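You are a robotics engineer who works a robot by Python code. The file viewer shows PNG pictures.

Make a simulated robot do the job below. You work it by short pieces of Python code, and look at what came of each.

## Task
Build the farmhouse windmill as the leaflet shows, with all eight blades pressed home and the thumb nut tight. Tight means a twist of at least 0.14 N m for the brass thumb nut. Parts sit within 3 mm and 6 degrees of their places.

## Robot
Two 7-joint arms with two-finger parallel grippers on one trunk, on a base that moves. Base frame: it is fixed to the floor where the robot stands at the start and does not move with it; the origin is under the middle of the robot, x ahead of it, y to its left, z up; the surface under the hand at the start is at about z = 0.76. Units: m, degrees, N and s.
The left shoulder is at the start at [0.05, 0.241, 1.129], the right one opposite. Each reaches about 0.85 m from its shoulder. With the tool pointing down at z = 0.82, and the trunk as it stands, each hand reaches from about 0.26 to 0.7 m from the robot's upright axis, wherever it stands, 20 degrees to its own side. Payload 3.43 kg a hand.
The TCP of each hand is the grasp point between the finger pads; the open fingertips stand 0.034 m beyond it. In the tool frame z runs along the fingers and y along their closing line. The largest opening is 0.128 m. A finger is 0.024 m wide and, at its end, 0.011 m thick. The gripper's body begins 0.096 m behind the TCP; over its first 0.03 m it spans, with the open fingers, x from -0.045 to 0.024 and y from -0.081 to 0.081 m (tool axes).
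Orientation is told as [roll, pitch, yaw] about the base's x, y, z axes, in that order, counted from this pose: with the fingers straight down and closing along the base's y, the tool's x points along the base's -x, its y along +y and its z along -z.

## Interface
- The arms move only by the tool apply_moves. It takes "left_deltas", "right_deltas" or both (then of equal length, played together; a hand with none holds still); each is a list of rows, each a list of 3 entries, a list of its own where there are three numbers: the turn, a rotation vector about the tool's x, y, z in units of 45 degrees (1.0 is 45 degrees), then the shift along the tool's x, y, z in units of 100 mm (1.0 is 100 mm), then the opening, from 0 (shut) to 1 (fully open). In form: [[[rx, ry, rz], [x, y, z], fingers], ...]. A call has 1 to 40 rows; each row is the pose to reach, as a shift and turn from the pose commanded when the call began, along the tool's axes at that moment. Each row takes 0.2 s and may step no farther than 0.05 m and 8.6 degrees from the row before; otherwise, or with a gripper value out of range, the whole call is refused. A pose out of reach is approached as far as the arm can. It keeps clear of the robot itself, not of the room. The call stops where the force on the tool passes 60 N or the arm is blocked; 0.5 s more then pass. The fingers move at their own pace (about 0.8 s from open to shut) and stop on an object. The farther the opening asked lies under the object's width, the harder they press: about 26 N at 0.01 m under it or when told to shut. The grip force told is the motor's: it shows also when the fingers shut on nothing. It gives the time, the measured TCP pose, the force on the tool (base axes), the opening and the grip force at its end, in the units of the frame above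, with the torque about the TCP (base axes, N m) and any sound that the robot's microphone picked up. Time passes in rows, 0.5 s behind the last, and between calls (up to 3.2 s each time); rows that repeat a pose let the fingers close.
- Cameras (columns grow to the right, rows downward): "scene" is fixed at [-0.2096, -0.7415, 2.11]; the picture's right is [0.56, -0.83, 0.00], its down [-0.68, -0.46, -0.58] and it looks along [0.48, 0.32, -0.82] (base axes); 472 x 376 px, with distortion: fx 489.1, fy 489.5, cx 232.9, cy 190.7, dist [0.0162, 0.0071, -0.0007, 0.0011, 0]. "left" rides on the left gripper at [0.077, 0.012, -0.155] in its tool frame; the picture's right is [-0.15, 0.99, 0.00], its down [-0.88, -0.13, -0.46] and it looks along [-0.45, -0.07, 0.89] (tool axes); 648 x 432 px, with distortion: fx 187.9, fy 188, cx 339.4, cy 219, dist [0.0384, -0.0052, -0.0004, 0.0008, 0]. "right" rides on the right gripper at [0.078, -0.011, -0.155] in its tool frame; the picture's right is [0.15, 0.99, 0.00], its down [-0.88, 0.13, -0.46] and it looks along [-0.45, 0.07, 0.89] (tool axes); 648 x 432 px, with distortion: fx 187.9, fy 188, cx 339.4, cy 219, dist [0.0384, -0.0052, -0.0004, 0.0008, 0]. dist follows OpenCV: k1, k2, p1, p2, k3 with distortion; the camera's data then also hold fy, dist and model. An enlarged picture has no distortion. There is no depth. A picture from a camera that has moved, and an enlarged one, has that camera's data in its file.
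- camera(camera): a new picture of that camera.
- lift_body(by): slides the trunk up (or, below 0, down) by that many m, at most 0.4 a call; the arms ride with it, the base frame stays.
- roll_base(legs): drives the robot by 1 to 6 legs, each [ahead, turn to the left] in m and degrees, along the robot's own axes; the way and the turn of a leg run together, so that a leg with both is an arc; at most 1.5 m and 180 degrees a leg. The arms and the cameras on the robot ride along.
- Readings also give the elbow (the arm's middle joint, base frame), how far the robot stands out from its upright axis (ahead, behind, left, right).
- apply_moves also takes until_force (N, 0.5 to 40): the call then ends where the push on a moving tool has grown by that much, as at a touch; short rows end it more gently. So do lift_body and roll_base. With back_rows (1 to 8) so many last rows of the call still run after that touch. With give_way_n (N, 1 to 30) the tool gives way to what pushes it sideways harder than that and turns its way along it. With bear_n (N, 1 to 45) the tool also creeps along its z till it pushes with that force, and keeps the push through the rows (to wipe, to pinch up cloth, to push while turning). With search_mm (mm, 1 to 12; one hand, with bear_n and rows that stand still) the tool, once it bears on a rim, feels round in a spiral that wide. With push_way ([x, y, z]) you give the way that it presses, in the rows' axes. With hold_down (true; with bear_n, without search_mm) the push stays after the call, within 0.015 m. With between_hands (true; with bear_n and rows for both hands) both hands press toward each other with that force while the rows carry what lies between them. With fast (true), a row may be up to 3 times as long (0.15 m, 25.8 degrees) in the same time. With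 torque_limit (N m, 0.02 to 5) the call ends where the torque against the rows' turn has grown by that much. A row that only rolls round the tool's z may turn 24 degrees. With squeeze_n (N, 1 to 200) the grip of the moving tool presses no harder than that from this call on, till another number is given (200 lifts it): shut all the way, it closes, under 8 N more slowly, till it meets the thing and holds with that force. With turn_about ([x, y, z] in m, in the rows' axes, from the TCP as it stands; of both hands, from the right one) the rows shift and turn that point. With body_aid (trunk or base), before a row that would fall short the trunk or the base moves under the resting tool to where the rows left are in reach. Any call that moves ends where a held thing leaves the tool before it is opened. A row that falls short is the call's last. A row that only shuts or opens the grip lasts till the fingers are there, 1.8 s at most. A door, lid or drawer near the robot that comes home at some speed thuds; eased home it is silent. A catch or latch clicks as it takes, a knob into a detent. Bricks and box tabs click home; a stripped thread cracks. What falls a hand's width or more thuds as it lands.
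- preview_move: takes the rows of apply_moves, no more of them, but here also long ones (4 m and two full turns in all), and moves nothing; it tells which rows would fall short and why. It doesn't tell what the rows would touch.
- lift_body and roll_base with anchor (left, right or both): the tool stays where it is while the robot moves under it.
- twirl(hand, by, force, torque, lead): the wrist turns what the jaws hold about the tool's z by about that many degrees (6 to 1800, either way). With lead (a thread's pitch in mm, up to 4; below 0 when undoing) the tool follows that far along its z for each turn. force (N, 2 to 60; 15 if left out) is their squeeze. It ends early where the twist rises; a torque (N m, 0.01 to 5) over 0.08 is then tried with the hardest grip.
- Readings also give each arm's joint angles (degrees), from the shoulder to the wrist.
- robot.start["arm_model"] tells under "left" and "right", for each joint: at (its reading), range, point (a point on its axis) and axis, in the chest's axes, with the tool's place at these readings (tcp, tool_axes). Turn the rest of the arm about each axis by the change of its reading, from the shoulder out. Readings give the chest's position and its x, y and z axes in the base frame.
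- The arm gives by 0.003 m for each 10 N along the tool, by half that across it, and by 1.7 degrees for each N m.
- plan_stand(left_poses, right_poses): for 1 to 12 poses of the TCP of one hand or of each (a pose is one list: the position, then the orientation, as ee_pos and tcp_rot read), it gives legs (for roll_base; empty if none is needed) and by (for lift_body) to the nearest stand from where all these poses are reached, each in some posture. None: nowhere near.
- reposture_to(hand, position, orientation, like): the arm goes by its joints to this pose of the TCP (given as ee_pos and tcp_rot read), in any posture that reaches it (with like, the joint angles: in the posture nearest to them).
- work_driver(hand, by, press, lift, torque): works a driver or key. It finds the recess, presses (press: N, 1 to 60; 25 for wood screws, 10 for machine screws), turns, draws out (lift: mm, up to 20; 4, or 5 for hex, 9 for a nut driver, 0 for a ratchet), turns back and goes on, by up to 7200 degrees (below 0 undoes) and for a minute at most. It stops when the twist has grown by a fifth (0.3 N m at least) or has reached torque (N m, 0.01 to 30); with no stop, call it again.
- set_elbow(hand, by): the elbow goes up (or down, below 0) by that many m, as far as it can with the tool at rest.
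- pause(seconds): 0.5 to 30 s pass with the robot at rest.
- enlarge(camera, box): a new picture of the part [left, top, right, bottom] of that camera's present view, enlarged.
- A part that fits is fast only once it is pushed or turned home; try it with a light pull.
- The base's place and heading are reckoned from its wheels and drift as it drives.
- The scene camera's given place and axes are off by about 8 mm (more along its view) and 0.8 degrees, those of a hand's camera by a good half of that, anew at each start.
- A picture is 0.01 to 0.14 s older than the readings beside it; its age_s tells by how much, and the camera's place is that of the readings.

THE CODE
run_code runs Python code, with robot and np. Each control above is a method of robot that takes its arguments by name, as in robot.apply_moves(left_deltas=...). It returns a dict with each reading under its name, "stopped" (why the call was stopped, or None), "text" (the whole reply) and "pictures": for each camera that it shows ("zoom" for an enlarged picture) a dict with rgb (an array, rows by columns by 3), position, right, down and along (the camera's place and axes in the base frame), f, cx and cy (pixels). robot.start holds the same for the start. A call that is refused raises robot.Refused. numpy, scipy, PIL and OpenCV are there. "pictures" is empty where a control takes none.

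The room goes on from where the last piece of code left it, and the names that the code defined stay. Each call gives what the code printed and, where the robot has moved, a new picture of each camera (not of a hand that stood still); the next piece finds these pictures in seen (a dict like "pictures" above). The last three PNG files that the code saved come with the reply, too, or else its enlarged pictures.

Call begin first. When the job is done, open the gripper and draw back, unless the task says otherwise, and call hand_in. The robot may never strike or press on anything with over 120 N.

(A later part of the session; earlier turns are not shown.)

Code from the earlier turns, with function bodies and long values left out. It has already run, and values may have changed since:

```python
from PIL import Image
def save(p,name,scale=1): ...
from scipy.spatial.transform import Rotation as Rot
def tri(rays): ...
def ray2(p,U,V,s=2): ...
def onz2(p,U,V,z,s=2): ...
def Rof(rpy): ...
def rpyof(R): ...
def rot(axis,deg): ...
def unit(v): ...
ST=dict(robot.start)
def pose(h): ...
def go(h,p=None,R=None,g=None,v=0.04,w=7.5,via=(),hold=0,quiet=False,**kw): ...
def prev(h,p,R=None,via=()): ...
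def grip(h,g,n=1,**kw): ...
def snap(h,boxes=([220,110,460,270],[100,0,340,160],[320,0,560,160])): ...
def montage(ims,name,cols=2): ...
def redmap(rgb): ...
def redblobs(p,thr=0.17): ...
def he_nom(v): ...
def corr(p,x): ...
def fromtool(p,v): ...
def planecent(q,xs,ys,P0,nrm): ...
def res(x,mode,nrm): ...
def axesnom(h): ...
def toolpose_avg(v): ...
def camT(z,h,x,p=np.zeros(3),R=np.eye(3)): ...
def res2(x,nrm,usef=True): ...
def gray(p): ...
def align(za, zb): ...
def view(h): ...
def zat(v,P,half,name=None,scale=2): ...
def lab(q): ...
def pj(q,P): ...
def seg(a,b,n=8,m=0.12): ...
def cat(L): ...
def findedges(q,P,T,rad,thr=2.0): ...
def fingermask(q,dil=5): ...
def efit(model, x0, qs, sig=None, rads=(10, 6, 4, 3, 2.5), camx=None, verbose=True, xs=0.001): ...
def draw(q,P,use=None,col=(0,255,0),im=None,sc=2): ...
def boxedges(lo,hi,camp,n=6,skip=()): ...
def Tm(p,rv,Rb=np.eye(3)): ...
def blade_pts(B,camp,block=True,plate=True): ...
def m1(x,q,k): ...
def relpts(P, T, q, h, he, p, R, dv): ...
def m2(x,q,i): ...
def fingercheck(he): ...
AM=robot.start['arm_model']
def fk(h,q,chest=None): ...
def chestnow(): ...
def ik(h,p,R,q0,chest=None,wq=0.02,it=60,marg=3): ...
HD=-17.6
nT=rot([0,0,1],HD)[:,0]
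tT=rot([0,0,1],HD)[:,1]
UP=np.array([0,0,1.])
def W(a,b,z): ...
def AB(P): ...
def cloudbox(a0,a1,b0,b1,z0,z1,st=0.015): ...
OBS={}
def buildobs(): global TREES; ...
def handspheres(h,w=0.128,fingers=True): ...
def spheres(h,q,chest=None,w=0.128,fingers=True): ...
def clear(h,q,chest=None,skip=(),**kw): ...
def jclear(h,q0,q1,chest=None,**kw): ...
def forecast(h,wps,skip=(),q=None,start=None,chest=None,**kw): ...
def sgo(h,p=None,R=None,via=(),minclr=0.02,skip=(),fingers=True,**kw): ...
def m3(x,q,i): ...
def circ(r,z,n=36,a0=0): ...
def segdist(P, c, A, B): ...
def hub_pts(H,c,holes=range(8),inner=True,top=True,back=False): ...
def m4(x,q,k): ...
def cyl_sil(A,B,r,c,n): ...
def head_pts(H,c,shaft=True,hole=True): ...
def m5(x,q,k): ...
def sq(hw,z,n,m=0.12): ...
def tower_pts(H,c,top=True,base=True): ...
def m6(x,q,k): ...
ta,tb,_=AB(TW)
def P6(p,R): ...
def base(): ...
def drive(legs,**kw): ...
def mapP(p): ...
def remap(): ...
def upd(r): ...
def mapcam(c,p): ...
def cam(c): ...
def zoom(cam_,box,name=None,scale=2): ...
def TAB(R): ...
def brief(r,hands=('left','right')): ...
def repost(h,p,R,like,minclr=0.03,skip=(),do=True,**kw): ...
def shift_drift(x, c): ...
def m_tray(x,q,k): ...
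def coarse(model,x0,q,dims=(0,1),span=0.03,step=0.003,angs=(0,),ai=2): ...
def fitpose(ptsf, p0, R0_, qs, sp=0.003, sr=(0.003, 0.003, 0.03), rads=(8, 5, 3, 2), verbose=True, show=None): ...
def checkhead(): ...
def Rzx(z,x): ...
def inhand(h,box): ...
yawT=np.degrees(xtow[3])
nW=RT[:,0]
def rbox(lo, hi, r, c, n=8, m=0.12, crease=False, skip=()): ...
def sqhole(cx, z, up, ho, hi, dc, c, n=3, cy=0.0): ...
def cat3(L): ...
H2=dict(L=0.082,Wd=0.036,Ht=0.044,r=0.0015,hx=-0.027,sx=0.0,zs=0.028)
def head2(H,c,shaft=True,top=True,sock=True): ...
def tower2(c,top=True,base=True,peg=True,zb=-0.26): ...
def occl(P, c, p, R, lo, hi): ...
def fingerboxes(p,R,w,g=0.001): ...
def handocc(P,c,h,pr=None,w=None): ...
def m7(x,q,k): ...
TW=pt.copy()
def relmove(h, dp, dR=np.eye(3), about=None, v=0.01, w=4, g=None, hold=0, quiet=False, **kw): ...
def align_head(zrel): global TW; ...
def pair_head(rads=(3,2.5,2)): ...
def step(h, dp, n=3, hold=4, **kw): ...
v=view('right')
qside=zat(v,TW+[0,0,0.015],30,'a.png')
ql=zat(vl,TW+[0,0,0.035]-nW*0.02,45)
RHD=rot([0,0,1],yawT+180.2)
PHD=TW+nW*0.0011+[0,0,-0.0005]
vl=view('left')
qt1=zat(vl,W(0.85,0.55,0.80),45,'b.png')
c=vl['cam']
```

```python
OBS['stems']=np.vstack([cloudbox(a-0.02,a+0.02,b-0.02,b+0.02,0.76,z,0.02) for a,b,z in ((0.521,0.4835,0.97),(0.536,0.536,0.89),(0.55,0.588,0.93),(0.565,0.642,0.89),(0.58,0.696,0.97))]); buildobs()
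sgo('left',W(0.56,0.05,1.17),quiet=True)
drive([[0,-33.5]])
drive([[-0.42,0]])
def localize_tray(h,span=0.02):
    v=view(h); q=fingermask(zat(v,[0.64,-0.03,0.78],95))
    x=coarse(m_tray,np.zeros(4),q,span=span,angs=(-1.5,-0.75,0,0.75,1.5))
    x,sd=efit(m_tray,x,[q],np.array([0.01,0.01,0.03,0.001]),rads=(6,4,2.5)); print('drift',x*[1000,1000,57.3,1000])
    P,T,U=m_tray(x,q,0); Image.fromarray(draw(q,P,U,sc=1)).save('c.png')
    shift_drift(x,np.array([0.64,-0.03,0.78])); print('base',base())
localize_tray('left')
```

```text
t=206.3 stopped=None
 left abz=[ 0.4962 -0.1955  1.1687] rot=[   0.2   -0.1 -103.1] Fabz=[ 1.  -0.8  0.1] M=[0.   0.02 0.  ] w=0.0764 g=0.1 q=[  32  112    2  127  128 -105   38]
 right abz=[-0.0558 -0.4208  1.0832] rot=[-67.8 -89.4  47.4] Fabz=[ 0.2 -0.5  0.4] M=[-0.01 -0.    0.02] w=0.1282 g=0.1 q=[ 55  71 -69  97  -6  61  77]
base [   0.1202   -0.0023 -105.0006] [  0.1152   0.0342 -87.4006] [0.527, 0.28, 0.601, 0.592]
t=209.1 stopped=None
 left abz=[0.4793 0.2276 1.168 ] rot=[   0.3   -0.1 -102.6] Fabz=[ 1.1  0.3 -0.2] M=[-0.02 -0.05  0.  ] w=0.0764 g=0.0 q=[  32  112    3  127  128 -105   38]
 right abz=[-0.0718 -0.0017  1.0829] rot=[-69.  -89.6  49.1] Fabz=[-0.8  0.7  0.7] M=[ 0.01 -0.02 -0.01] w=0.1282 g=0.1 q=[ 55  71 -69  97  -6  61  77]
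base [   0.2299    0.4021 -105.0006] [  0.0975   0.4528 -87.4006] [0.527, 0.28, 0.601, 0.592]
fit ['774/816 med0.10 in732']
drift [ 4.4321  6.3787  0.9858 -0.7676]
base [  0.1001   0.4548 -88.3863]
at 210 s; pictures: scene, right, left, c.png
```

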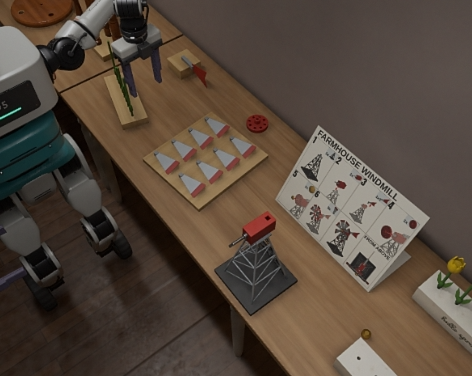

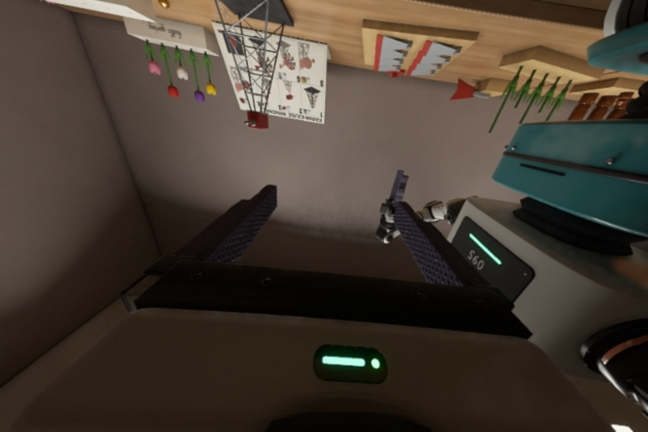

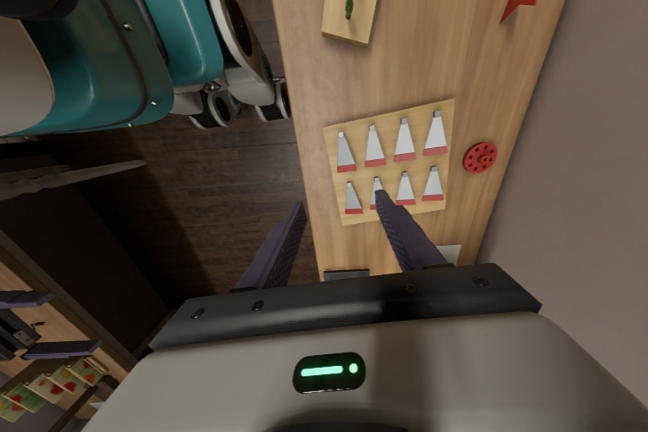

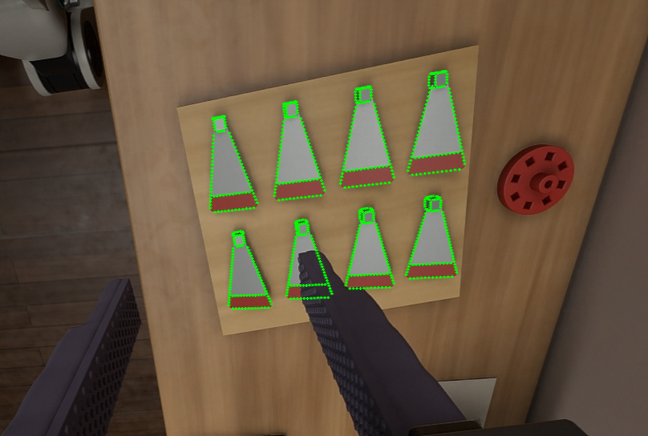

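```python
TL=W(0.845,0.57,0.81)
sgo('left',W(0.76,0.54,0.93),Rof([0,-25,HD]),via=[(W(0.72,0.40,1.08),Rof([0,-10,-60]))],hold=2,minclr=0.015)
v=view('left'); qt2=zat(v,TL-tT*0.03,52,'a.png')
sgo('left',W(0.845,0.59,0.93),Rof([0,0,HD-90]),via=[(W(0.83,0.56,0.96),Rof([0,-5,HD-30]))],hold=2,minclr=0.012)
v=view('left'); qt3=zat(v,TL-tT*0.01,52,'b.png')
```

```text
Traceback (most recent call last):
  File "code61", line 3, in <module>
    sgo('left',W(0.76,0.54,0.93),Rof([0,-25,HD]),via=[(W(0.72,0.40,1.08),Rof([0,-10,-60]))],hold=2,minclr=0.015)
    ~~~^^^^^^^^^^^^^^^^^^^^^^^^^^^^^^^^^^^^^^^^^^^^^^^^^^^^^^^^^^^^^^^^^^^^^^^^^^^^^^^^^^^^^^^^^^^^^^^^^^^^^^^^^
  File "code28", line 18, in sgo
    if not t.startswith('every row'): raise Exception(t)
                                      ^^^^^^^^^^^^^^^^^^
Exception: left hand would fall short: row 9, 10, 11, 12, 13 (row 9: joint 2, 6 at its end (1 is at the shoulder); short by 0.012 m and 3.0 degrees; another posture of the arm reaches the last pose; with body_aid the robot looks for a place from which the rows are in reach)
at 210 s; pictures: scene
```

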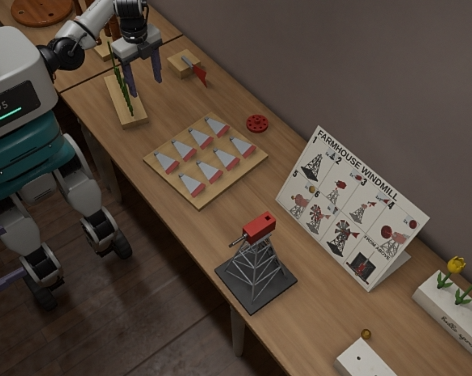

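```python
rng=np.random.default_rng(0)
def margin(h,q):
    lo,hi=np.array(AM[h]['range']).T; m=np.minimum(q-lo,hi-q); return m.min()
def selfclr(h,q,chest=None):
    # rough clearance of forearm and hand to the trunk (box in the chest's frame)
    C,r=spheres(h,q,chest); cp,cR=chest if chest is not None else chestnow(); X=(C[6:]-cp)@cR
    d=np.maximum(np.maximum(np.array([-0.2,-0.18,-0.6])-X,X-np.array([0.13,0.18,0.55])),0)
    return float((np.linalg.norm(d,axis=1)-r[6:]).min())
def postures(h,p,R,chest=None,n=40,skip=(),top=6,path=True,then=()):
    lo,hi=np.array(AM[h]['range']).T; out=[]
    for i in range(n):
        q,e=ik(h,np.array(p),R,lo+(hi-lo)*rng.uniform(0.15,0.85,7),chest,it=40)
        if e>5e-4 or any(np.abs(q-o[1]).max()<18 for o in out): continue
        c=clear(h,q,chest,skip=skip); m=margin(h,q); sc=selfclr(h,q,chest)
        if then:
            c2,e2,q2=forecast(h,then,skip=skip,q=q,start=(np.array(p),R),chest=chest); m=min(m,margin(h,q2)) if e2<2e-3 else -1; c=min(c,c2)
        out.append((min(m,30)+100*min(c[0],0.06)+200*min(sc,0.05),q,m,c,sc))
    out.sort(key=lambda o:-o[0])
    for o in out[:top]:
        jc=jclear(h,ST[h+'_joint angles'],o[1],skip=skip) if path else None
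        print(np.round(o[1]).astype(int),'marg %.0f'%o[2],o[3],'self %.2f'%o[4],'elbow',np.round(AB(fk(h,o[1],chest)[2][3]),2),'path',jc)
    return [o[1] for o in out]
Q=postures('left',W(0.76,0.54,0.96),Rof([0,-20,HD]),then=[(W(0.845,0.59,0.85),Rof([0,0,HD-90]))])
```

```text
[121  52  82 115 -79 -64 -87] marg 29 (0.028, 'wall', 24) self 0.20 elbow [0.6  0.27 1.3 ] path (0.015, 'posts', 45)
[128  51  80 115  99  60  92] marg 29 (0.028, 'wall', 24) self 0.19 elbow [0.6  0.28 1.32] path (-0.005, 'posts', 44)
[ 87  52  95 115 -67 -84 -81] marg 21 (0.028, 'wall', 24) self 0.20 elbow [0.6  0.25 1.19] path (0.061, 'wall', 44)
[ -21  134 -109  115  -93  -38  -90] marg 13 (0.028, 'wall', 24) self 0.18 elbow [0.58 0.35 1.4 ] path (0.044, 'wall', 44)
[ 75  51 100 115 117  91 102] marg 13 (0.028, 'wall', 24) self 0.20 elbow [0.6  0.25 1.16] path (0.029, 'posts', 45)
[ 68  50 102 115 -60 -96 -75] marg 10 (0.028, 'wall', 24) self 0.20 elbow [0.6  0.25 1.13] path (0.059, 'wall', 44)
at 210 s; pictures: none, as the robot has not moved
```

```python
def showpath(h,q1,n=9):
    q0=np.array(ST[h+'_joint angles'],float)
    for s_ in np.linspace(0,1,n):
        q=q0+(np.array(q1)-q0)*s_; p,R,pt_,_=fk(h,q); print(np.round(AB(p),2),'wrist',np.round(AB(pt_[5]),2),'elbow',np.round(AB(pt_[3]),2),clear(h,q),'self %.2f'%selfclr(h,q))
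q1,e=ik('left',W(0.74,0.50,1.0),Rof([0,-20,HD]),[100,52,90,115,-70,-78,-83]); showpath('left',q1)
```

```text
[0.48 0.22 1.17] wrist [0.48 0.22 1.4 ] elbow [0.63 0.47 1.32] (0.221, 'stems', 2) self 0.15
[0.53 0.14 1.26] wrist [0.48 0.27 1.45] elbow [0.64 0.46 1.28] (0.21, 'stems', 3) self 0.14
[0.58 0.13 1.41] wrist [0.49 0.34 1.47] elbow [0.65 0.44 1.24] (0.198, 'stems', 3) self 0.14
[0.64 0.23 1.54] wrist [0.5  0.41 1.48] elbow [0.65 0.41 1.21] (0.187, 'stems', 4) self 0.16
[0.71 0.38 1.57] wrist [0.53 0.48 1.45] elbow [0.65 0.37 1.2 ] (0.183, 'stems', 4) self 0.19
[0.79 0.53 1.49] wrist [0.57 0.52 1.41] elbow [0.64 0.33 1.19] (0.139, 'wall', 44) self 0.22
[0.83 0.61 1.32] wrist [0.6  0.54 1.35] elbow [0.62 0.29 1.2 ] (0.079, 'wall', 44) self 0.21
[0.81 0.58 1.13] wrist [0.63 0.54 1.28] elbow [0.6  0.25 1.21] (0.098, 'wall', 44) self 0.20
[0.74 0.5  1.  ] wrist [0.66 0.5  1.22] elbow [0.57 0.21 1.24] (0.143, 'stems', 26) self 0.19
at 210 s; pictures: none, as the robot has not moved
```

```python
repost('left',W(0.74,0.50,1.0),Rof([0,-20,HD]),q1,minclr=0.05)
sgo('left',W(0.77,0.55,0.90),Rof([0,-35,HD]),hold=2,minclr=0.015)
v=view('left'); qt2=zat(v,TL-tT*0.03,60,'a.png')
sgo('left',W(0.845,0.59,0.93),Rof([0,0,HD-90]),via=[(W(0.82,0.56,0.96),Rof([0,-5,HD-30]))],hold=2,minclr=0.012)
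v=view('left'); qt3=zat(v,TL-tT*0.01,52,'b.png')
```

```text
repost q [ 99.  43.  84. 122. -76. -82. -80.] err 0.0000 clear (0.077, 'wall', 44)
t=217.0 stopped=None
 left abz=[0.741  0.5017 1.0002] rot=[  0.  -19.8 -17.7] Fabz=[-0.  -0.3  0.2] M=[ 0.02 -0.    0.02] w=0.0764 g=0.1 q=[ 98  43  86 122 -75 -82 -79]
t=218.4 stopped=None
 left abz=[0.7706 0.5485 0.8991] rot=[  0.  -35.3 -17.4] Fabz=[-1.1 -0.2  1. ] M=[ 0.04 -0.01  0.01] w=0.0764 g=0.0 q=[  98   58  110  119  -42  -70 -106]
  forecast (0.044, 'stems', 26) now (0.043, 'stems', 26)
t=222.4 stopped=None
 left abz=[0.8437 0.5915 0.9307] rot=[  -0.2    0.  -107.5] Fabz=[-0.3  0.1  0.5] M=[-0.01 -0.03 -0.02] w=0.0764 g=0.1 q=[  86   75  101   66  -92  -83 -143]
  forecast (0.028, 'wall', 24) now (0.03, 'wall', 24)
at 223 s; pictures: scene, left, a.png, b.png
```

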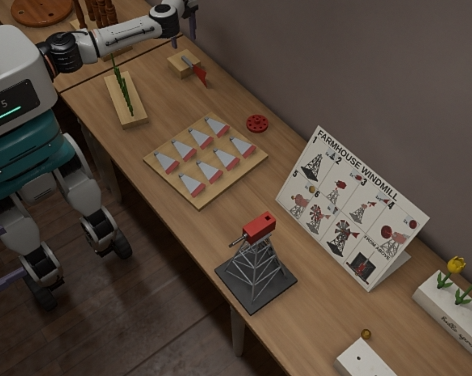

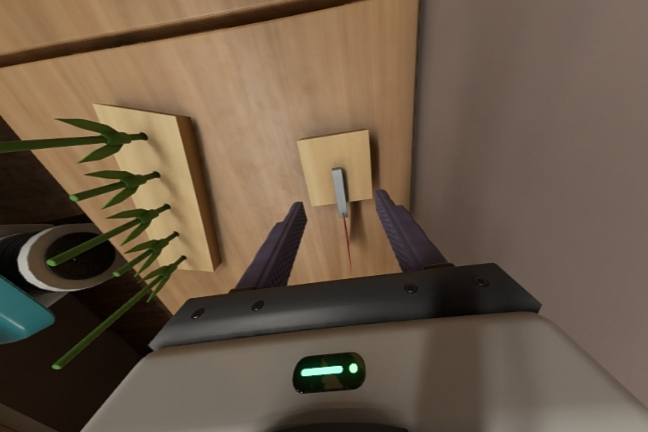

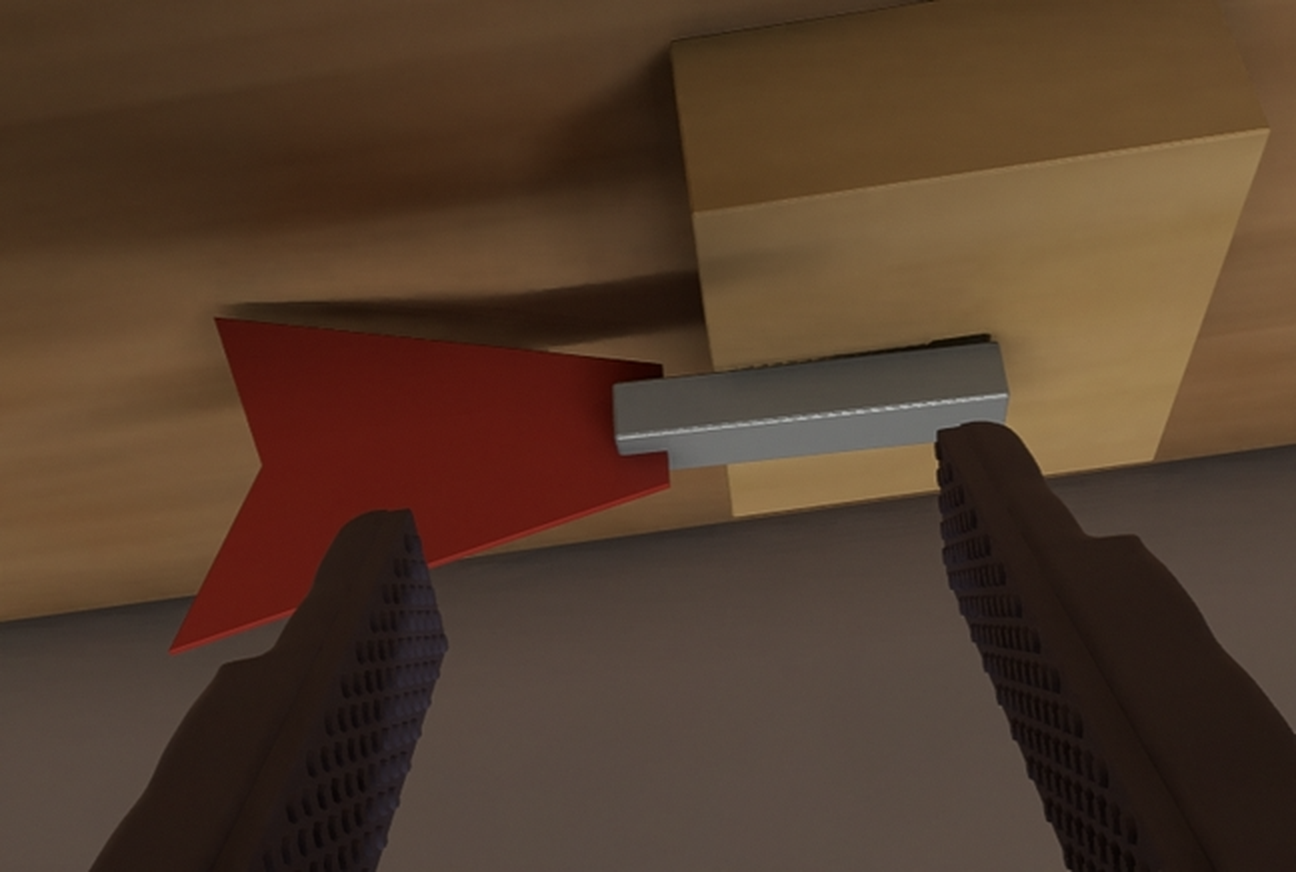

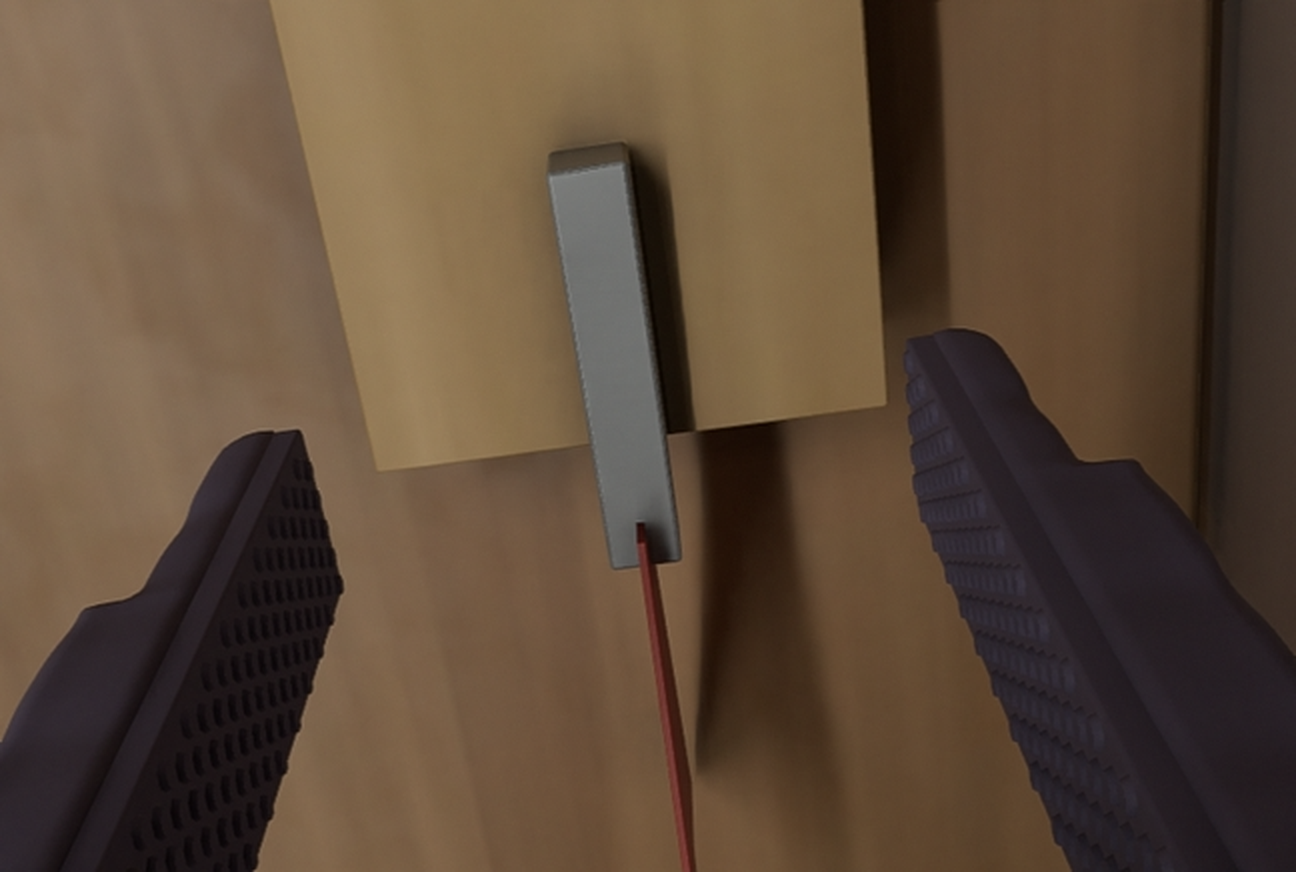

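```python
for nm,a,b in [('boom top near, peg end',(1008,394),(549,175)),('boom top near, fin end',(617,440),(611,569)),('boom bottom near, peg end',(998,343),(549,154)),('fin root top',(668,486),(643,543)),('block corner near',(693,212),(377,471)),('block corner far',(733,516),(886,405))]:
    P,e=tri([ray2(qt2,*a),ray2(qt3,*b)]); print(nm,AB(P),np.round(e,4))
```

```text
boom top near, peg end [0.8359 0.6126 0.8204] [0.0004 0.0004]
boom top near, fin end [0.8351 0.5359 0.8183] [0.0008 0.0008]
boom bottom near, peg end [0.8357 0.6133 0.8079] [0.0006 0.0006]
fin root top [0.8423 0.5445 0.826 ] [0.0006 0.0006]
block corner near [0.792 0.557 0.804] [0.0005 0.0005]
block corner far [0.8913 0.556  0.8042] [0.0007 0.0007]
at 223 s; pictures: none, as the robot has not moved
```

```python
# tail frame: origin under the boom at its free end + 6.5 mm, X toward the fin
TB=dict(w=0.0065,h=0.013,L=0.0705,pw=0.005,pl=0.018,px=0.0)
def tail_pts(B,c,peg=False,fin=True):
    A=rbox([-0.0065,-B['w'],0],[B['L'],B['w'],B['h']],0.0008,c,n=8,crease=False)
    L=[A]
    Pp=rbox([B['px']-B['pw'],-B['pw'],-B['pl']],[B['px']+B['pw'],B['pw'],0],0.0004,c,n=5,m=0.2,crease=True,skip=[(2,1)])
    L.append((Pp[0],Pp[1],Pp[2]&peg&~occl(Pp[0],c,np.zeros(3),np.eye(3),[-0.007,-0.007,0.0002],[0.07,0.007,0.013])))
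    return cat3(L)
def m8(x,q,k):
    B=dict(TB); B['w'],B['h'],B['L']=x[6:9]; R=rot([0,0,1],HD-90)@Rot.from_rotvec(x[3:6]).as_matrix(); p=x[:3]+x[9+3*k:12+3*k]
    P,T,U=tail_pts(B,R.T@(q['position']-p)); return P@R.T+p,T@R.T,U
qs=[fingermask(qt2),fingermask(qt3)]
x0=np.r_[W(0.8425,0.6065,0.807),0,0.015,-0.01,0.0065,0.013,0.0705,np.zeros(6)]
x,sd=efit(m8,x0,qs,np.r_[[0.002]*3,0.01,0.03,0.03,0.0005,0.001,0.001,[0.0004]*6],rads=(6,4,3,2))
print(AB(x[:3]),np.degrees(x[3:6]),x[6:9]*1000); TB['w'],TB['h'],TB['L']=x[6:9]
montage([draw(q,m8(x,q,k)[0],m8(x,q,k)[2],sc=1) for k,q in enumerate(qs)],'b.png')
pT=x[:3]+x[12:15]; RTl=rot([0,0,1],HD-90)@Rot.from_rotvec(x[3:6]).as_matrix(); yawTl=HD-90+np.degrees(x[5])
Rg=Rof([0,0,yawTl]); pg=pT+RTl[:,0]*0.010+[0,0,0.0025+0.034]
go('left',pg+[0,0,0.03],Rg,g=0.3,v=0.015,hold=2,quiet=True)
def checktail():
    v=view('left'); q=fingermask(zat(v,pT+RTl[:,0]*0.02,45))
    p,R,sd=fitpose(lambda c:tail_pts(TB,c),pT,RTl,[q],sp=np.array([0.003,0.003,0.0003]),sr=(0.003,0.003,0.01),rads=(8,5,3,2),show='a.png'); print(AB(p),sd[:3],'in tool',v['Ra'].T@(p-v['pa'])*1000)
    assert np.linalg.norm(p-pT)<0.003 and sd[0]<0.001
    return v['Ra'].T@(p-v['pa'])
e=checktail()
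relmove('left',pose('left')[1]@(e-np.array([0.010,0,0.0365])),v=0.008,until_force=4)
checktail();
```

```text
fit ['44/48 med0.21 in39', '48/48 med0.11 in46']
[0.8419 0.607  0.8063] [-0.0308  2.3151  0.1708] [ 6.624  14.5706 71.3094]
fit ['47/48 med0.24 in42']
[0.8417 0.6065 0.8062] [0.0001 0.0001 0.0002] in tool [ 8.7995 -0.0061 66.7171]
t=226.3 stopped=None
 left abz=[0.8414 0.5945 0.8426] rot=[  -0.2    0.  -107.4] Fabz=[ 0.3  0.2 -0.2] M=[-0.02 -0.01  0.02] w=0.0384 g=0.1 q=[  89   82  120   59 -106  -65 -140]
fit ['46/48 med0.34 in39']
[0.8413 0.6065 0.8063] [0.0001 0.0001 0.0002] in tool [11.3644 -0.5878 37.2587]
at 227 s; pictures: scene, left, b.png, a.png
```

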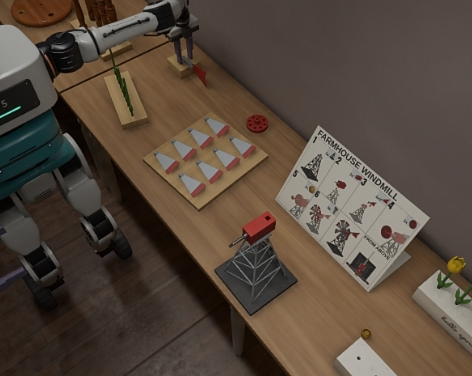

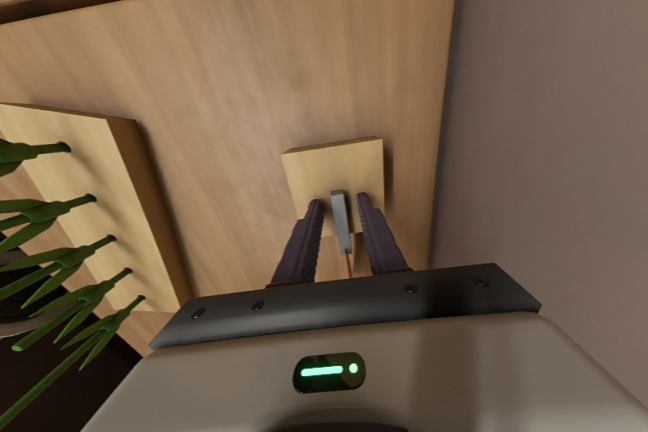

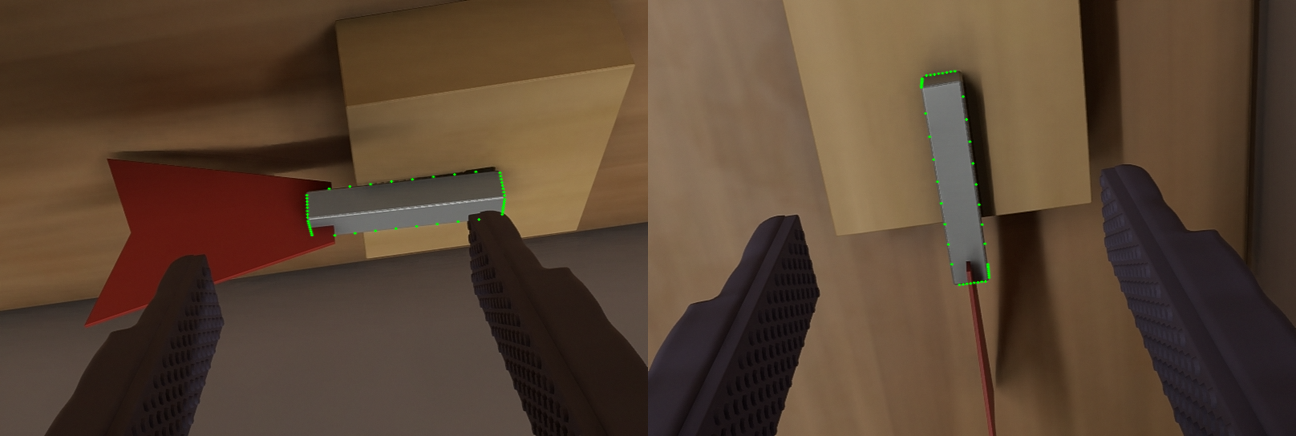

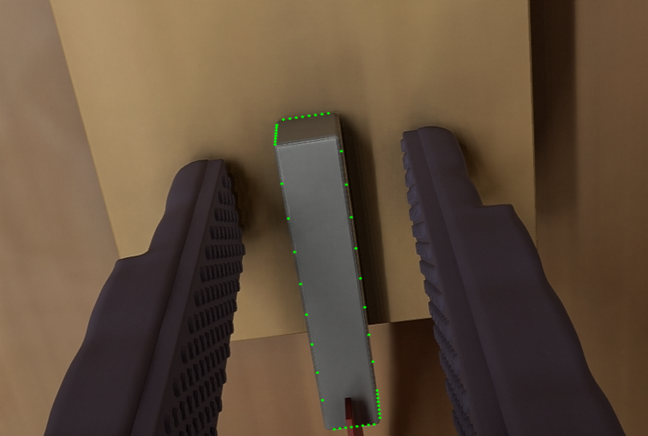

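```python
grip('left',0.0,2)
assert ST['left_gripper_width']>0.008
r=relmove('left',RTl[:,2]*0.03,v=0.004,until_force=8)
if not r['stopped']:
    relmove('left',np.array([0,0,0.06])-nT*0.02,v=0.02,hold=3)
    qh=inhand('left',[300,165,380,260]); save(qh,'a.png',1)
```

```text
t=227.8 stopped=None
 left abz=[0.8415 0.5943 0.8421] rot=[  -0.1    0.  -108. ] Fabz=[-0.7 -0.1 -0.4] M=[0. 0. 0.] w=0.0132 g=26.6 q=[  89   82  120   59 -106  -65 -140]
t=229.8 stopped=None
 left abz=[0.8409 0.594  0.872 ] rot=[  -0.1    0.  -108. ] Fabz=[-0.2  0.4  0. ] M=[ 0.04 -0.05  0.02] w=0.0132 g=26.0 q=[  88   79  113   62 -100  -71 -142]
t=231.3 stopped=None
 left abz=[0.8232 0.5936 0.9318] rot=[  -0.1    0.  -108. ] Fabz=[ 0.   0.  -0.8] M=[ 0.05 -0.03 -0.01] w=0.0132 g=25.5 q=[  87   73  100   72  -92  -83 -148]
at 231 s; pictures: scene, left, a.png
```

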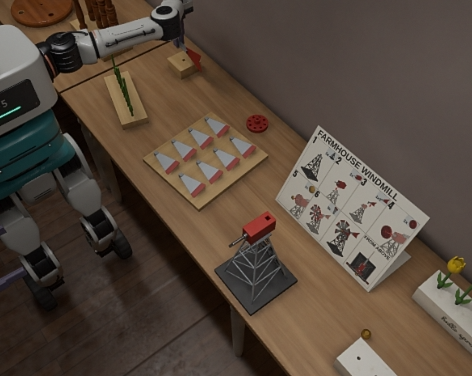

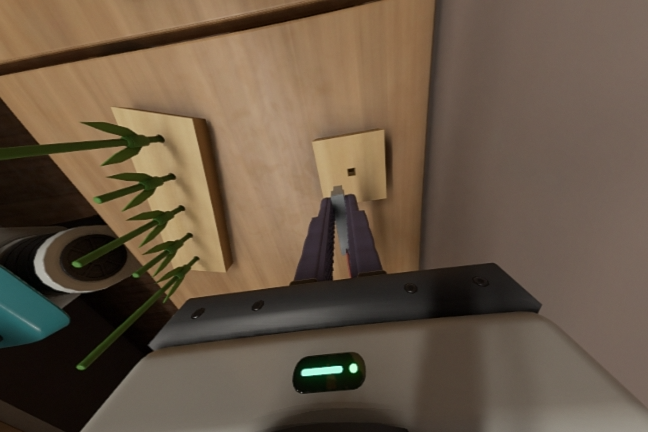

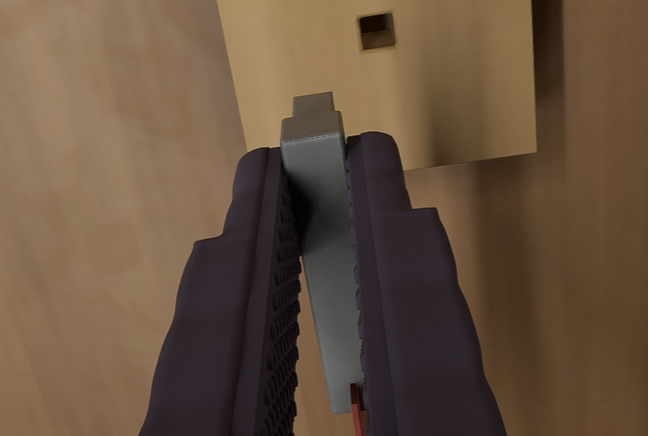

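```python
def chestat(a,b,th,z=None):
    z=ST['chest position'][2] if z is None else z
    return W(a,b,z),rot([0,0,1],HD+th)
ch3=chestat(0.108,0.155,-88.4)
Ppl=TW+nW*(0.0282+0.011)+[0,0,0.0445+0.037]
Q=postures('left',Ppl+[0,0,0.06],Rof([0,0,yawT]),chest=ch3,path=False,then=[(Ppl,None)],skip=('head','shaft'))
dv=W(-0.008,0.30,0)
wps=[(W(0.76,0.48,1.10),Rof([0,0,-70])),(W(0.62,0.2,1.17),Rof([0,0,-30])),(Ppl+[0,0,0.08]+dv,Rof([0,0,yawT]))]
for i in (1,2,3): print(forecast('left',wps[:i]))
prev('left',*wps[-1],via=wps[:-1]);
```

```text
[-31 132  34  84 125 -90 105] marg 15 (0.06, 'tower', 45) self 0.17 elbow [ 0.58 -0.01  1.39] path None
[ 135   56 -121   84  -67  100  -70] marg 15 (0.06, 'tower', 45) self 0.19 elbow [ 0.6  -0.02  1.34] path None
[ -52  122   70   84  108 -105  112] marg 9 (0.06, 'tower', 45) self 0.19 elbow [ 0.61 -0.03  1.32] path None
[ 121   59 -100   84  104 -108  113] marg 7 (0.06, 'tower', 45) self 0.20 elbow [ 0.61 -0.03  1.3 ] path None
[119  59 -97  84 -77 109 -67] marg 6 (0.06, 'tower', 45) self 0.20 elbow [ 0.61 -0.04  1.29] path None
[-24 144  14  84 141 -80  95] marg 3 (0.06, 'tower', 45) self 0.14 elbow [ 0.53 -0.    1.44] path None
((0.057, 'wall', 24), np.float64(1.6580729835586342e-15), array([  89.0521,   53.0823,   67.21  ,   94.7199,  -91.422 , -113.5109, -112.3827]))
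((0.057, 'wall', 24), np.float64(0.001559071133047329), array([ 100.0899,   -0.7601,   60.9579,  105.133 , -108.8896, -114.5   ,  -35.5612]))
((0.057, 'wall', 24), np.float64(0.001559071133047329), array([ 103.9812,  -20.1999,   71.5932,   80.6273, -100.1836, -114.5   ,   21.9799]))
left hand would fall short: row 17 (row 17: the arm would meet the robot's body; short by 0.017 m and 1.0 degrees; another posture of the arm reaches the last pose; with body_aid the robot looks for a place from which the rows are in reach)
at 231 s; pictures: scene
```

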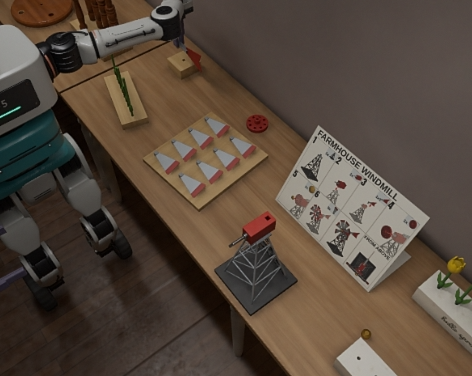

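```python
sgo('left',W(0.70,0.18,1.08),Rof([0,0,-90]),via=[(W(0.78,0.48,1.05),None)],v=0.03)
q1,e=ik('left',W(0.62,0.05,1.14),Rof([0,0,-60]),[115,60,-90,75,100,-105,60]); print(q1,e); showpath('left',q1,11)
```

```text
t=235.2 stopped=None
 left abz=[0.7011 0.1805 1.0795] rot=[ -0.1  -0.1 -89.9] Fabz=[0.6 0.3 0. ] M=[ 0.06 -0.02  0.01] w=0.0132 g=25.9 q=[ 100    7   79   95 -101  -98  -88]
  forecast (0.057, 'wall', 24) now (0.172, 'wall', 24)
[ 117.3234   73.0981  -94.5062   81.6025   94.8593 -112.       54.7407] 0.0033409051246522294
[0.7  0.18 1.08] wrist [0.7  0.18 1.32] elbow [0.41 0.12 1.27] (0.172, 'wall', 24) self 0.12
[0.78 0.17 1.2 ] wrist [0.7  0.23 1.41] elbow [0.44 0.13 1.28] (0.106, 'wall', 45) self 0.13
[0.82 0.17 1.33] wrist [0.67 0.27 1.49] elbow [0.47 0.14 1.29] (0.071, 'wall', 45) self 0.14
[0.81 0.17 1.46] wrist [0.62 0.29 1.55] elbow [0.5  0.16 1.3 ] (0.083, 'wall', 45) self 0.15
[0.76 0.14 1.56] wrist [0.57 0.28 1.58] elbow [0.52 0.18 1.31] (0.128, 'wall', 45) self 0.16
[0.7  0.09 1.59] wrist [0.53 0.25 1.6 ] elbow [0.55 0.2  1.31] (0.184, 'wall', 45) self 0.17
[0.65 0.02 1.56] wrist [0.51 0.21 1.6 ] elbow [0.57 0.22 1.3 ] (0.229, 'wall', 45) self 0.18
[ 0.63 -0.03  1.48] wrist [0.51 0.15 1.57] elbow [0.59 0.25 1.3 ] (0.234, 'stems', 1) self 0.19
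[ 0.63 -0.04  1.37] wrist [0.53 0.1  1.53] elbow [0.61 0.27 1.29] (0.231, 'stems', 1) self 0.20
[ 0.63 -0.01  1.25] wrist [0.57 0.07 1.46] elbow [0.62 0.3  1.28] (0.225, 'stems', 2) self 0.21
[0.62 0.05 1.14] wrist [0.62 0.05 1.38] elbow [0.63 0.33 1.26] (0.218, 'stems', 3) self 0.22
at 235 s; pictures: scene, left
```

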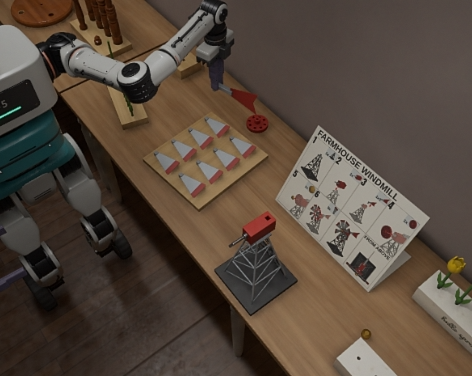

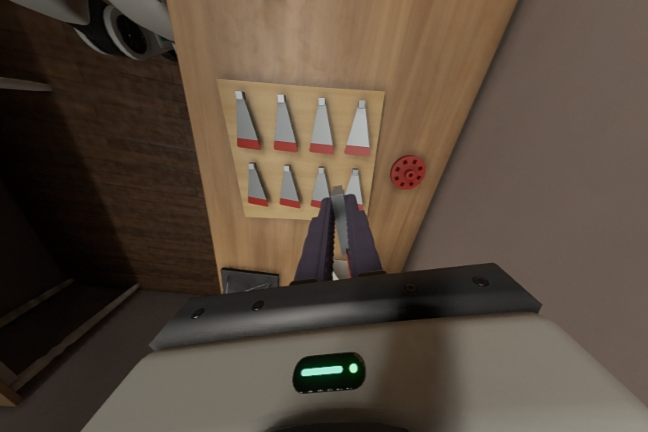

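```python
sgo('left',W(0.57,0.02,1.13),Rof([0,0,-90]),v=0.03)
q1,e=ik('left',W(0.50,0.0,1.15),Rof([0,0,-70]),[120,45,-95,80,100,-105,60]); print(q1,e); showpath('left',q1,7)
q0=np.array(ST['left_joint angles'],float)
fin=np.array([[-0.13,0,0.07],[-0.13,0,-0.02]])
A=np.array([AB(fk('left',q0+(q1-q0)*s_)[0]+fin@fk('left',q0+(q1-q0)*s_)[1].T) for s_ in np.linspace(0,1,21)]).reshape(-1,3); print(A.min(0),A.max(0))
if A[:,0].max()<0.88 and e<1e-3: repost('left',W(0.50,0.0,1.15),Rof([0,0,-70]),q1,minclr=0.05)
```

```text
t=237.3 stopped=None
 left abz=[0.5696 0.0193 1.1311] rot=[  0.1   0.1 -90. ] Fabz=[ 0.7  0.4 -0.4] M=[0.03 0.04 0.05] w=0.0132 g=25.6 q=[ 104  -14   80   83 -102 -105  -56]
  forecast (0.187, 'wall', 24) now (0.236, 'stems', 0)
[ 117.7118   59.1441  -97.3385   84.9257  102.8805 -107.6208   62.4527] 7.491592067920601e-17
[0.57 0.02 1.13] wrist [0.57 0.02 1.37] elbow [0.3  0.12 1.29] (0.236, 'stems', 0) self 0.09
[ 0.67 -0.01  1.33] wrist [0.58 0.12 1.51] elbow [0.36 0.12 1.31] (0.222, 'wall', 45) self 0.10
[0.65 0.01 1.53] wrist [0.52 0.19 1.6 ] elbow [0.41 0.13 1.32] (0.231, 'wall', 45) self 0.11
[ 0.55 -0.01  1.61] wrist [0.44 0.2  1.63] elbow [0.47 0.16 1.33] (0.236, 'stems', 0) self 0.13
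[ 0.47 -0.08  1.53] wrist [0.4  0.14 1.6 ] elbow [0.52 0.19 1.33] (0.236, 'stems', 0) self 0.15
[ 0.47 -0.09  1.34] wrist [0.42 0.05 1.52] elbow [0.56 0.22 1.31] (0.236, 'stems', 0) self 0.17
[0.5  0.   1.15] wrist [ 0.5  -0.    1.39] elbow [0.6  0.27 1.29] (0.232, 'stems', 1) self 0.20
[ 0.4562 -0.2317  1.0606] [0.7666 0.0161 1.7449]
repost q [ 118.   59.  -97.   85.  103. -108.   62.] err 0.0000 clear (0.211, 'wall', 45)
Traceback (most recent call last):
  File "code70", line 7, in <module>
    if A[:,0].max()<0.88 and e<1e-3: repost('left',W(0.50,0.0,1.15),Rof([0,0,-70]),q1,minclr=0.05)
                                     ~~~~~~^^^^^^^^^^^^^^^^^^^^^^^^^^^^^^^^^^^^^^^^^^^^^^^^^^^^^^^
  File "code40", line 44, in repost
    r=upd(robot.reposture_to(hand=h,position=[float(a) for a in DR[0].T@(np.array(p)-DR[1])],orientation=[float(a) for a in rpyof(DR[0].T@R)],like=[float(a) for a in q1])); brief(r,(h,)); return r
          ~~~~~~~~~~~~~~~~~~^^^^^^^^^^^^^^^^^^^^^^^^^^^^^^^^^^^^^^^^^^^^^^^^^^^^^^^^^^^^^^^^^^^^^^^^^^^^^^^^^^^^^^^^^^^^^^^^^^^^^^^^^^^^^^^^^^^^^^^^^^^^^^^^^^^^^^^^^^^^^^
Refused: it found no way there; nothing moved
at 237 s; pictures: scene, left
```

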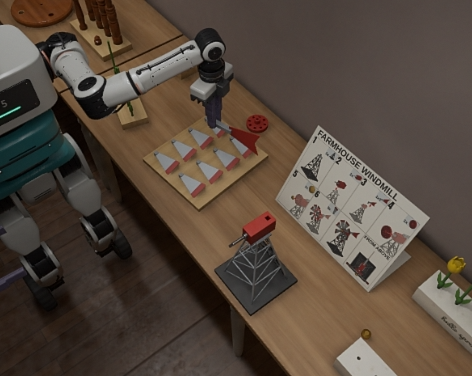

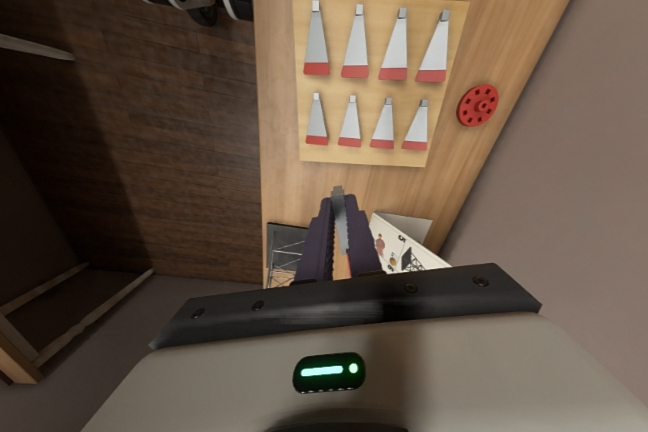

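```python
def legdev(h,qa,qb):
    qa=np.array(qa,float);qb=np.array(qb,float); P=np.array([fk(h,qa+(qb-qa)*s_)[0] for s_ in np.linspace(0,1,15)])
    d=unit(P[-1]-P[0]); w=P-P[0]; t=np.clip(w@d,0,np.linalg.norm(P[-1]-P[0]))
    return np.linalg.norm(w-t[:,None]*d,axis=1).max(),min(P[0,2],P[-1,2])-P[:,2].min()
def repost_q(h,q,**kw):
    p,R,_,_=fk(h,q); return repost(h,p,R,q,**kw)
for qm in ([55,20,0,85,0,-60,0],[60,20,0,80,0,-70,0],[65,22,-8,84,0,-80,3]):
    p,R,pt_,_=fk('left',qm); print(AB(p),AB(R[:,2]),AB(pt_[3]),legdev('left',q0,qm),legdev('left',qm,q1),jclear('left',q0,qm),jclear('left',qm,q1),selfclr('left',qm))
```

```text
[ 0.5593 -0.2563  1.2454] [ 0.3428 -0.9286 -0.1426] [0.4554 0.1681 1.0607] (np.float64(0.19182618126239806), np.float64(0.0)) (np.float64(0.15547938649577916), np.float64(0.0)) (0.15, 'wall', 45) (0.152, 'head', 44) 0.11912991699634995
[ 0.5744 -0.2542  1.2282] [ 0.3678 -0.8758 -0.3127] [0.4558 0.1559 1.083 ] (np.float64(0.1707256214905532), np.float64(0.0)) (np.float64(0.14829384479817798), np.float64(0.0)) (0.132, 'head', 44) (0.132, 'head', 44) 0.12482337857454423
[ 0.5442 -0.2353  1.2687] [ 0.3951 -0.8573 -0.3301] [0.4636 0.1487 1.1074] (np.float64(0.18547797402620889), np.float64(0.0)) (np.float64(0.10875060294031587), np.float64(0.0)) (0.168, 'head', 44) (0.164, 'head', 44) 0.1327747399904223
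at 237 s; pictures: none, as the robot has not moved
```

```python
repost_q('left',[64,22,-6,83,0,-78,2],minclr=0.1)
repost('left',W(0.50,0.0,1.17),Rof([0,0,-70]),q1,minclr=0.1)
sgo('left',W(0.51,0.06,1.19),Rof([0,0,yawT]),v=0.03)
print(base(),AB(ST['right_ee_pos']))
```

```text
repost q [ 64.  22.  -6.  83.  -0. -78.   2.] err 0.0000 clear (0.161, 'head', 44)
Traceback (most recent call last):
  File "code72", line 2, in <module>
    repost_q('left',[64,22,-6,83,0,-78,2],minclr=0.1)
    ~~~~~~~~^^^^^^^^^^^^^^^^^^^^^^^^^^^^^^^^^^^^^^^^^
  File "code71", line 7, in repost_q
    p,R,_,_=fk(h,q); return repost(h,p,R,q,**kw)
                            ~~~~~~^^^^^^^^^^^^^^
  File "code40", line 44, in repost
    r=upd(robot.reposture_to(hand=h,position=[float(a) for a in DR[0].T@(np.array(p)-DR[1])],orientation=[float(a) for a in rpyof(DR[0].T@R)],like=[float(a) for a in q1])); brief(r,(h,)); return r
          ~~~~~~~~~~~~~~~~~~^^^^^^^^^^^^^^^^^^^^^^^^^^^^^^^^^^^^^^^^^^^^^^^^^^^^^^^^^^^^^^^^^^^^^^^^^^^^^^^^^^^^^^^^^^^^^^^^^^^^^^^^^^^^^^^^^^^^^^^^^^^^^^^^^^^^^^^^^^^^^^
Refused: it found no way there; nothing moved
at 237 s; pictures: scene
```

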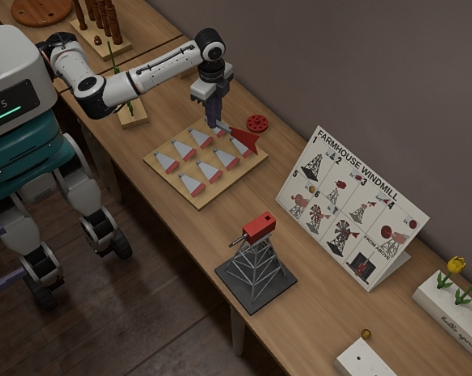

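```python
pm=W(0.62,-0.12,1.22); Rm=Rof([0,-65,-95])
print(forecast('left',[(pm,Rm)]))
sgo('left',pm,Rm,v=0.03,w=6)
print(AB(ST['left_elbow']))
r=upd(robot.set_elbow(hand='left',by=-0.15)); brief(r,('left',)); print(AB(ST['left_elbow']))
```

```text
((0.185, 'head', 44), np.float64(4.946108270069536e-16), array([107.387 , -17.7409,  89.2889, 102.1257, -43.8145, -76.776 , -81.0461]))
t=240.5 stopped=None
 left abz=[ 0.6188 -0.121   1.2187] rot=[ -0.1 -65.2 -94.8] Fabz=[ 0.   0.3 -0.8] M=[ 0.04 -0.01  0.01] w=0.0132 g=25.9 q=[107 -18  89 102 -44 -76 -80]
  forecast (0.213, 'head', 44) now (0.21, 'head', 44)
[0.2742 0.1246 1.2987]
t=242.0 stopped=None
 left abz=[ 0.6194 -0.1213  1.2176] rot=[ -0.1 -65.2 -94.8] Fabz=[-0.6  0.2 -1.5] M=[ 0.02 -0.01  0.04] w=0.0132 g=26.7 q=[ 78  -9  56 102 -21 -93 -54]
[0.3242 0.1087 1.1536]
at 242 s; pictures: scene, left
```

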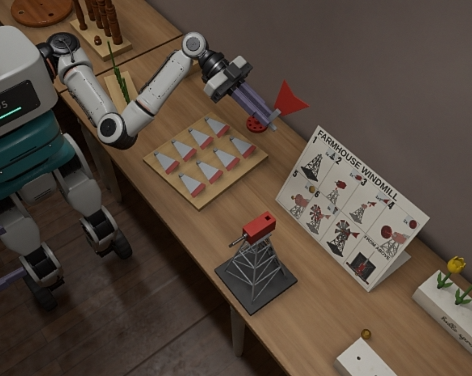

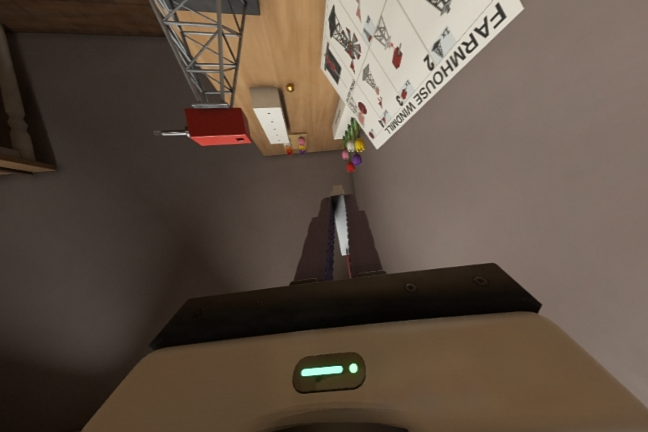

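```python
r=upd(robot.set_elbow(hand='left',by=-0.15)); brief(r,('left',)); print(AB(ST['left_elbow']))
sgo('left',W(0.40,-0.13,1.22),Rof([0,-65,-115]),v=0.03,w=6); print(AB(ST['left_elbow']))
```

```text
t=243.4 stopped=None
 left abz=[ 0.6191 -0.1216  1.2175] rot=[ -0.2 -65.1 -94.8] Fabz=[-0.1  0.9 -0.3] M=[ 0.   -0.01 -0.01] w=0.0132 g=26.1 q=[ 56  15  29 102   9 -97 -21]
  | left hand out of reach, approached as far as the arm can: row 1
[0.4414 0.1643 1.0584]
t=245.6 stopped=None
 left abz=[ 0.3999 -0.1305  1.2198] rot=[   0.2  -65.  -115.4] Fabz=[-0.1  1.4 -1.5] M=[ 0.01 -0.01 -0.03] w=0.0132 g=26.1 q=[  53   -1   15  115   11 -106  -16]
  forecast (0.182, 'head', 45) now (0.181, 'head', 45)
[0.3493 0.1547 1.0384]
at 246 s; pictures: scene, left
```

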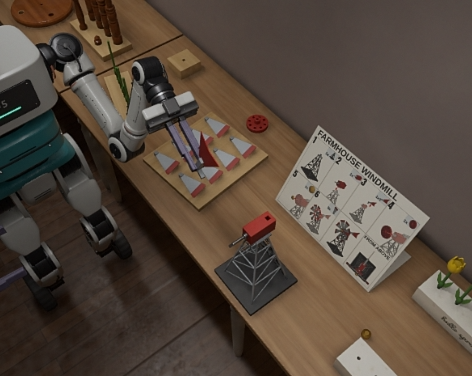

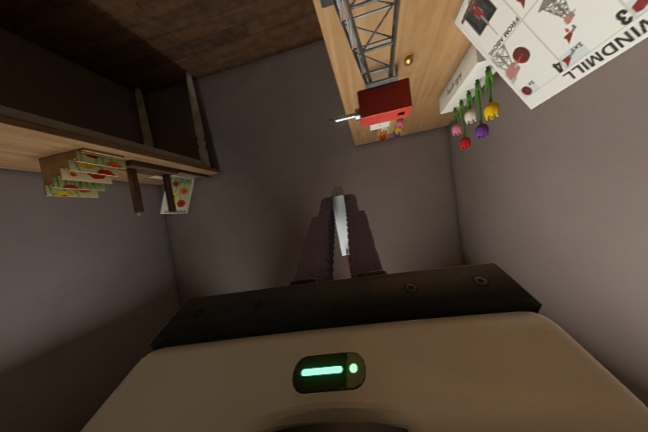

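```python
p,R=pose('left')
q1,e=ik('left',p,R,[65,45,-45,115,50,-80,30]); print(q1,e,legdev('left',ST['left_joint angles'],q1))
try:
    repost('left',p,R,q1,minclr=0.08)
except robot.Refused as ex: print('refused',ex)
print(AB(ST['left_elbow']))
```

```text
[ 63.282   56.6101 -33.7162 115.1624  50.9763 -72.7162  34.2419] 7.575640132210434e-17 (np.float64(0.07856141118116469), np.float64(0.0))
repost q [ 63.  57. -34. 115.  51. -73.  34.] err 0.0000 clear (0.175, 'head', 45)
t=248.3 stopped=None
 left abz=[ 0.3992 -0.1308  1.22  ] rot=[   0.5  -64.9 -115.8] Fabz=[ 0.7 -0.7  0.1] M=[ 0.01  0.   -0.04] w=0.0132 g=25.5 q=[ 74  62 -47 115  54 -66  39]
[0.6162 0.2688 1.1759]
at 248 s; pictures: scene
```

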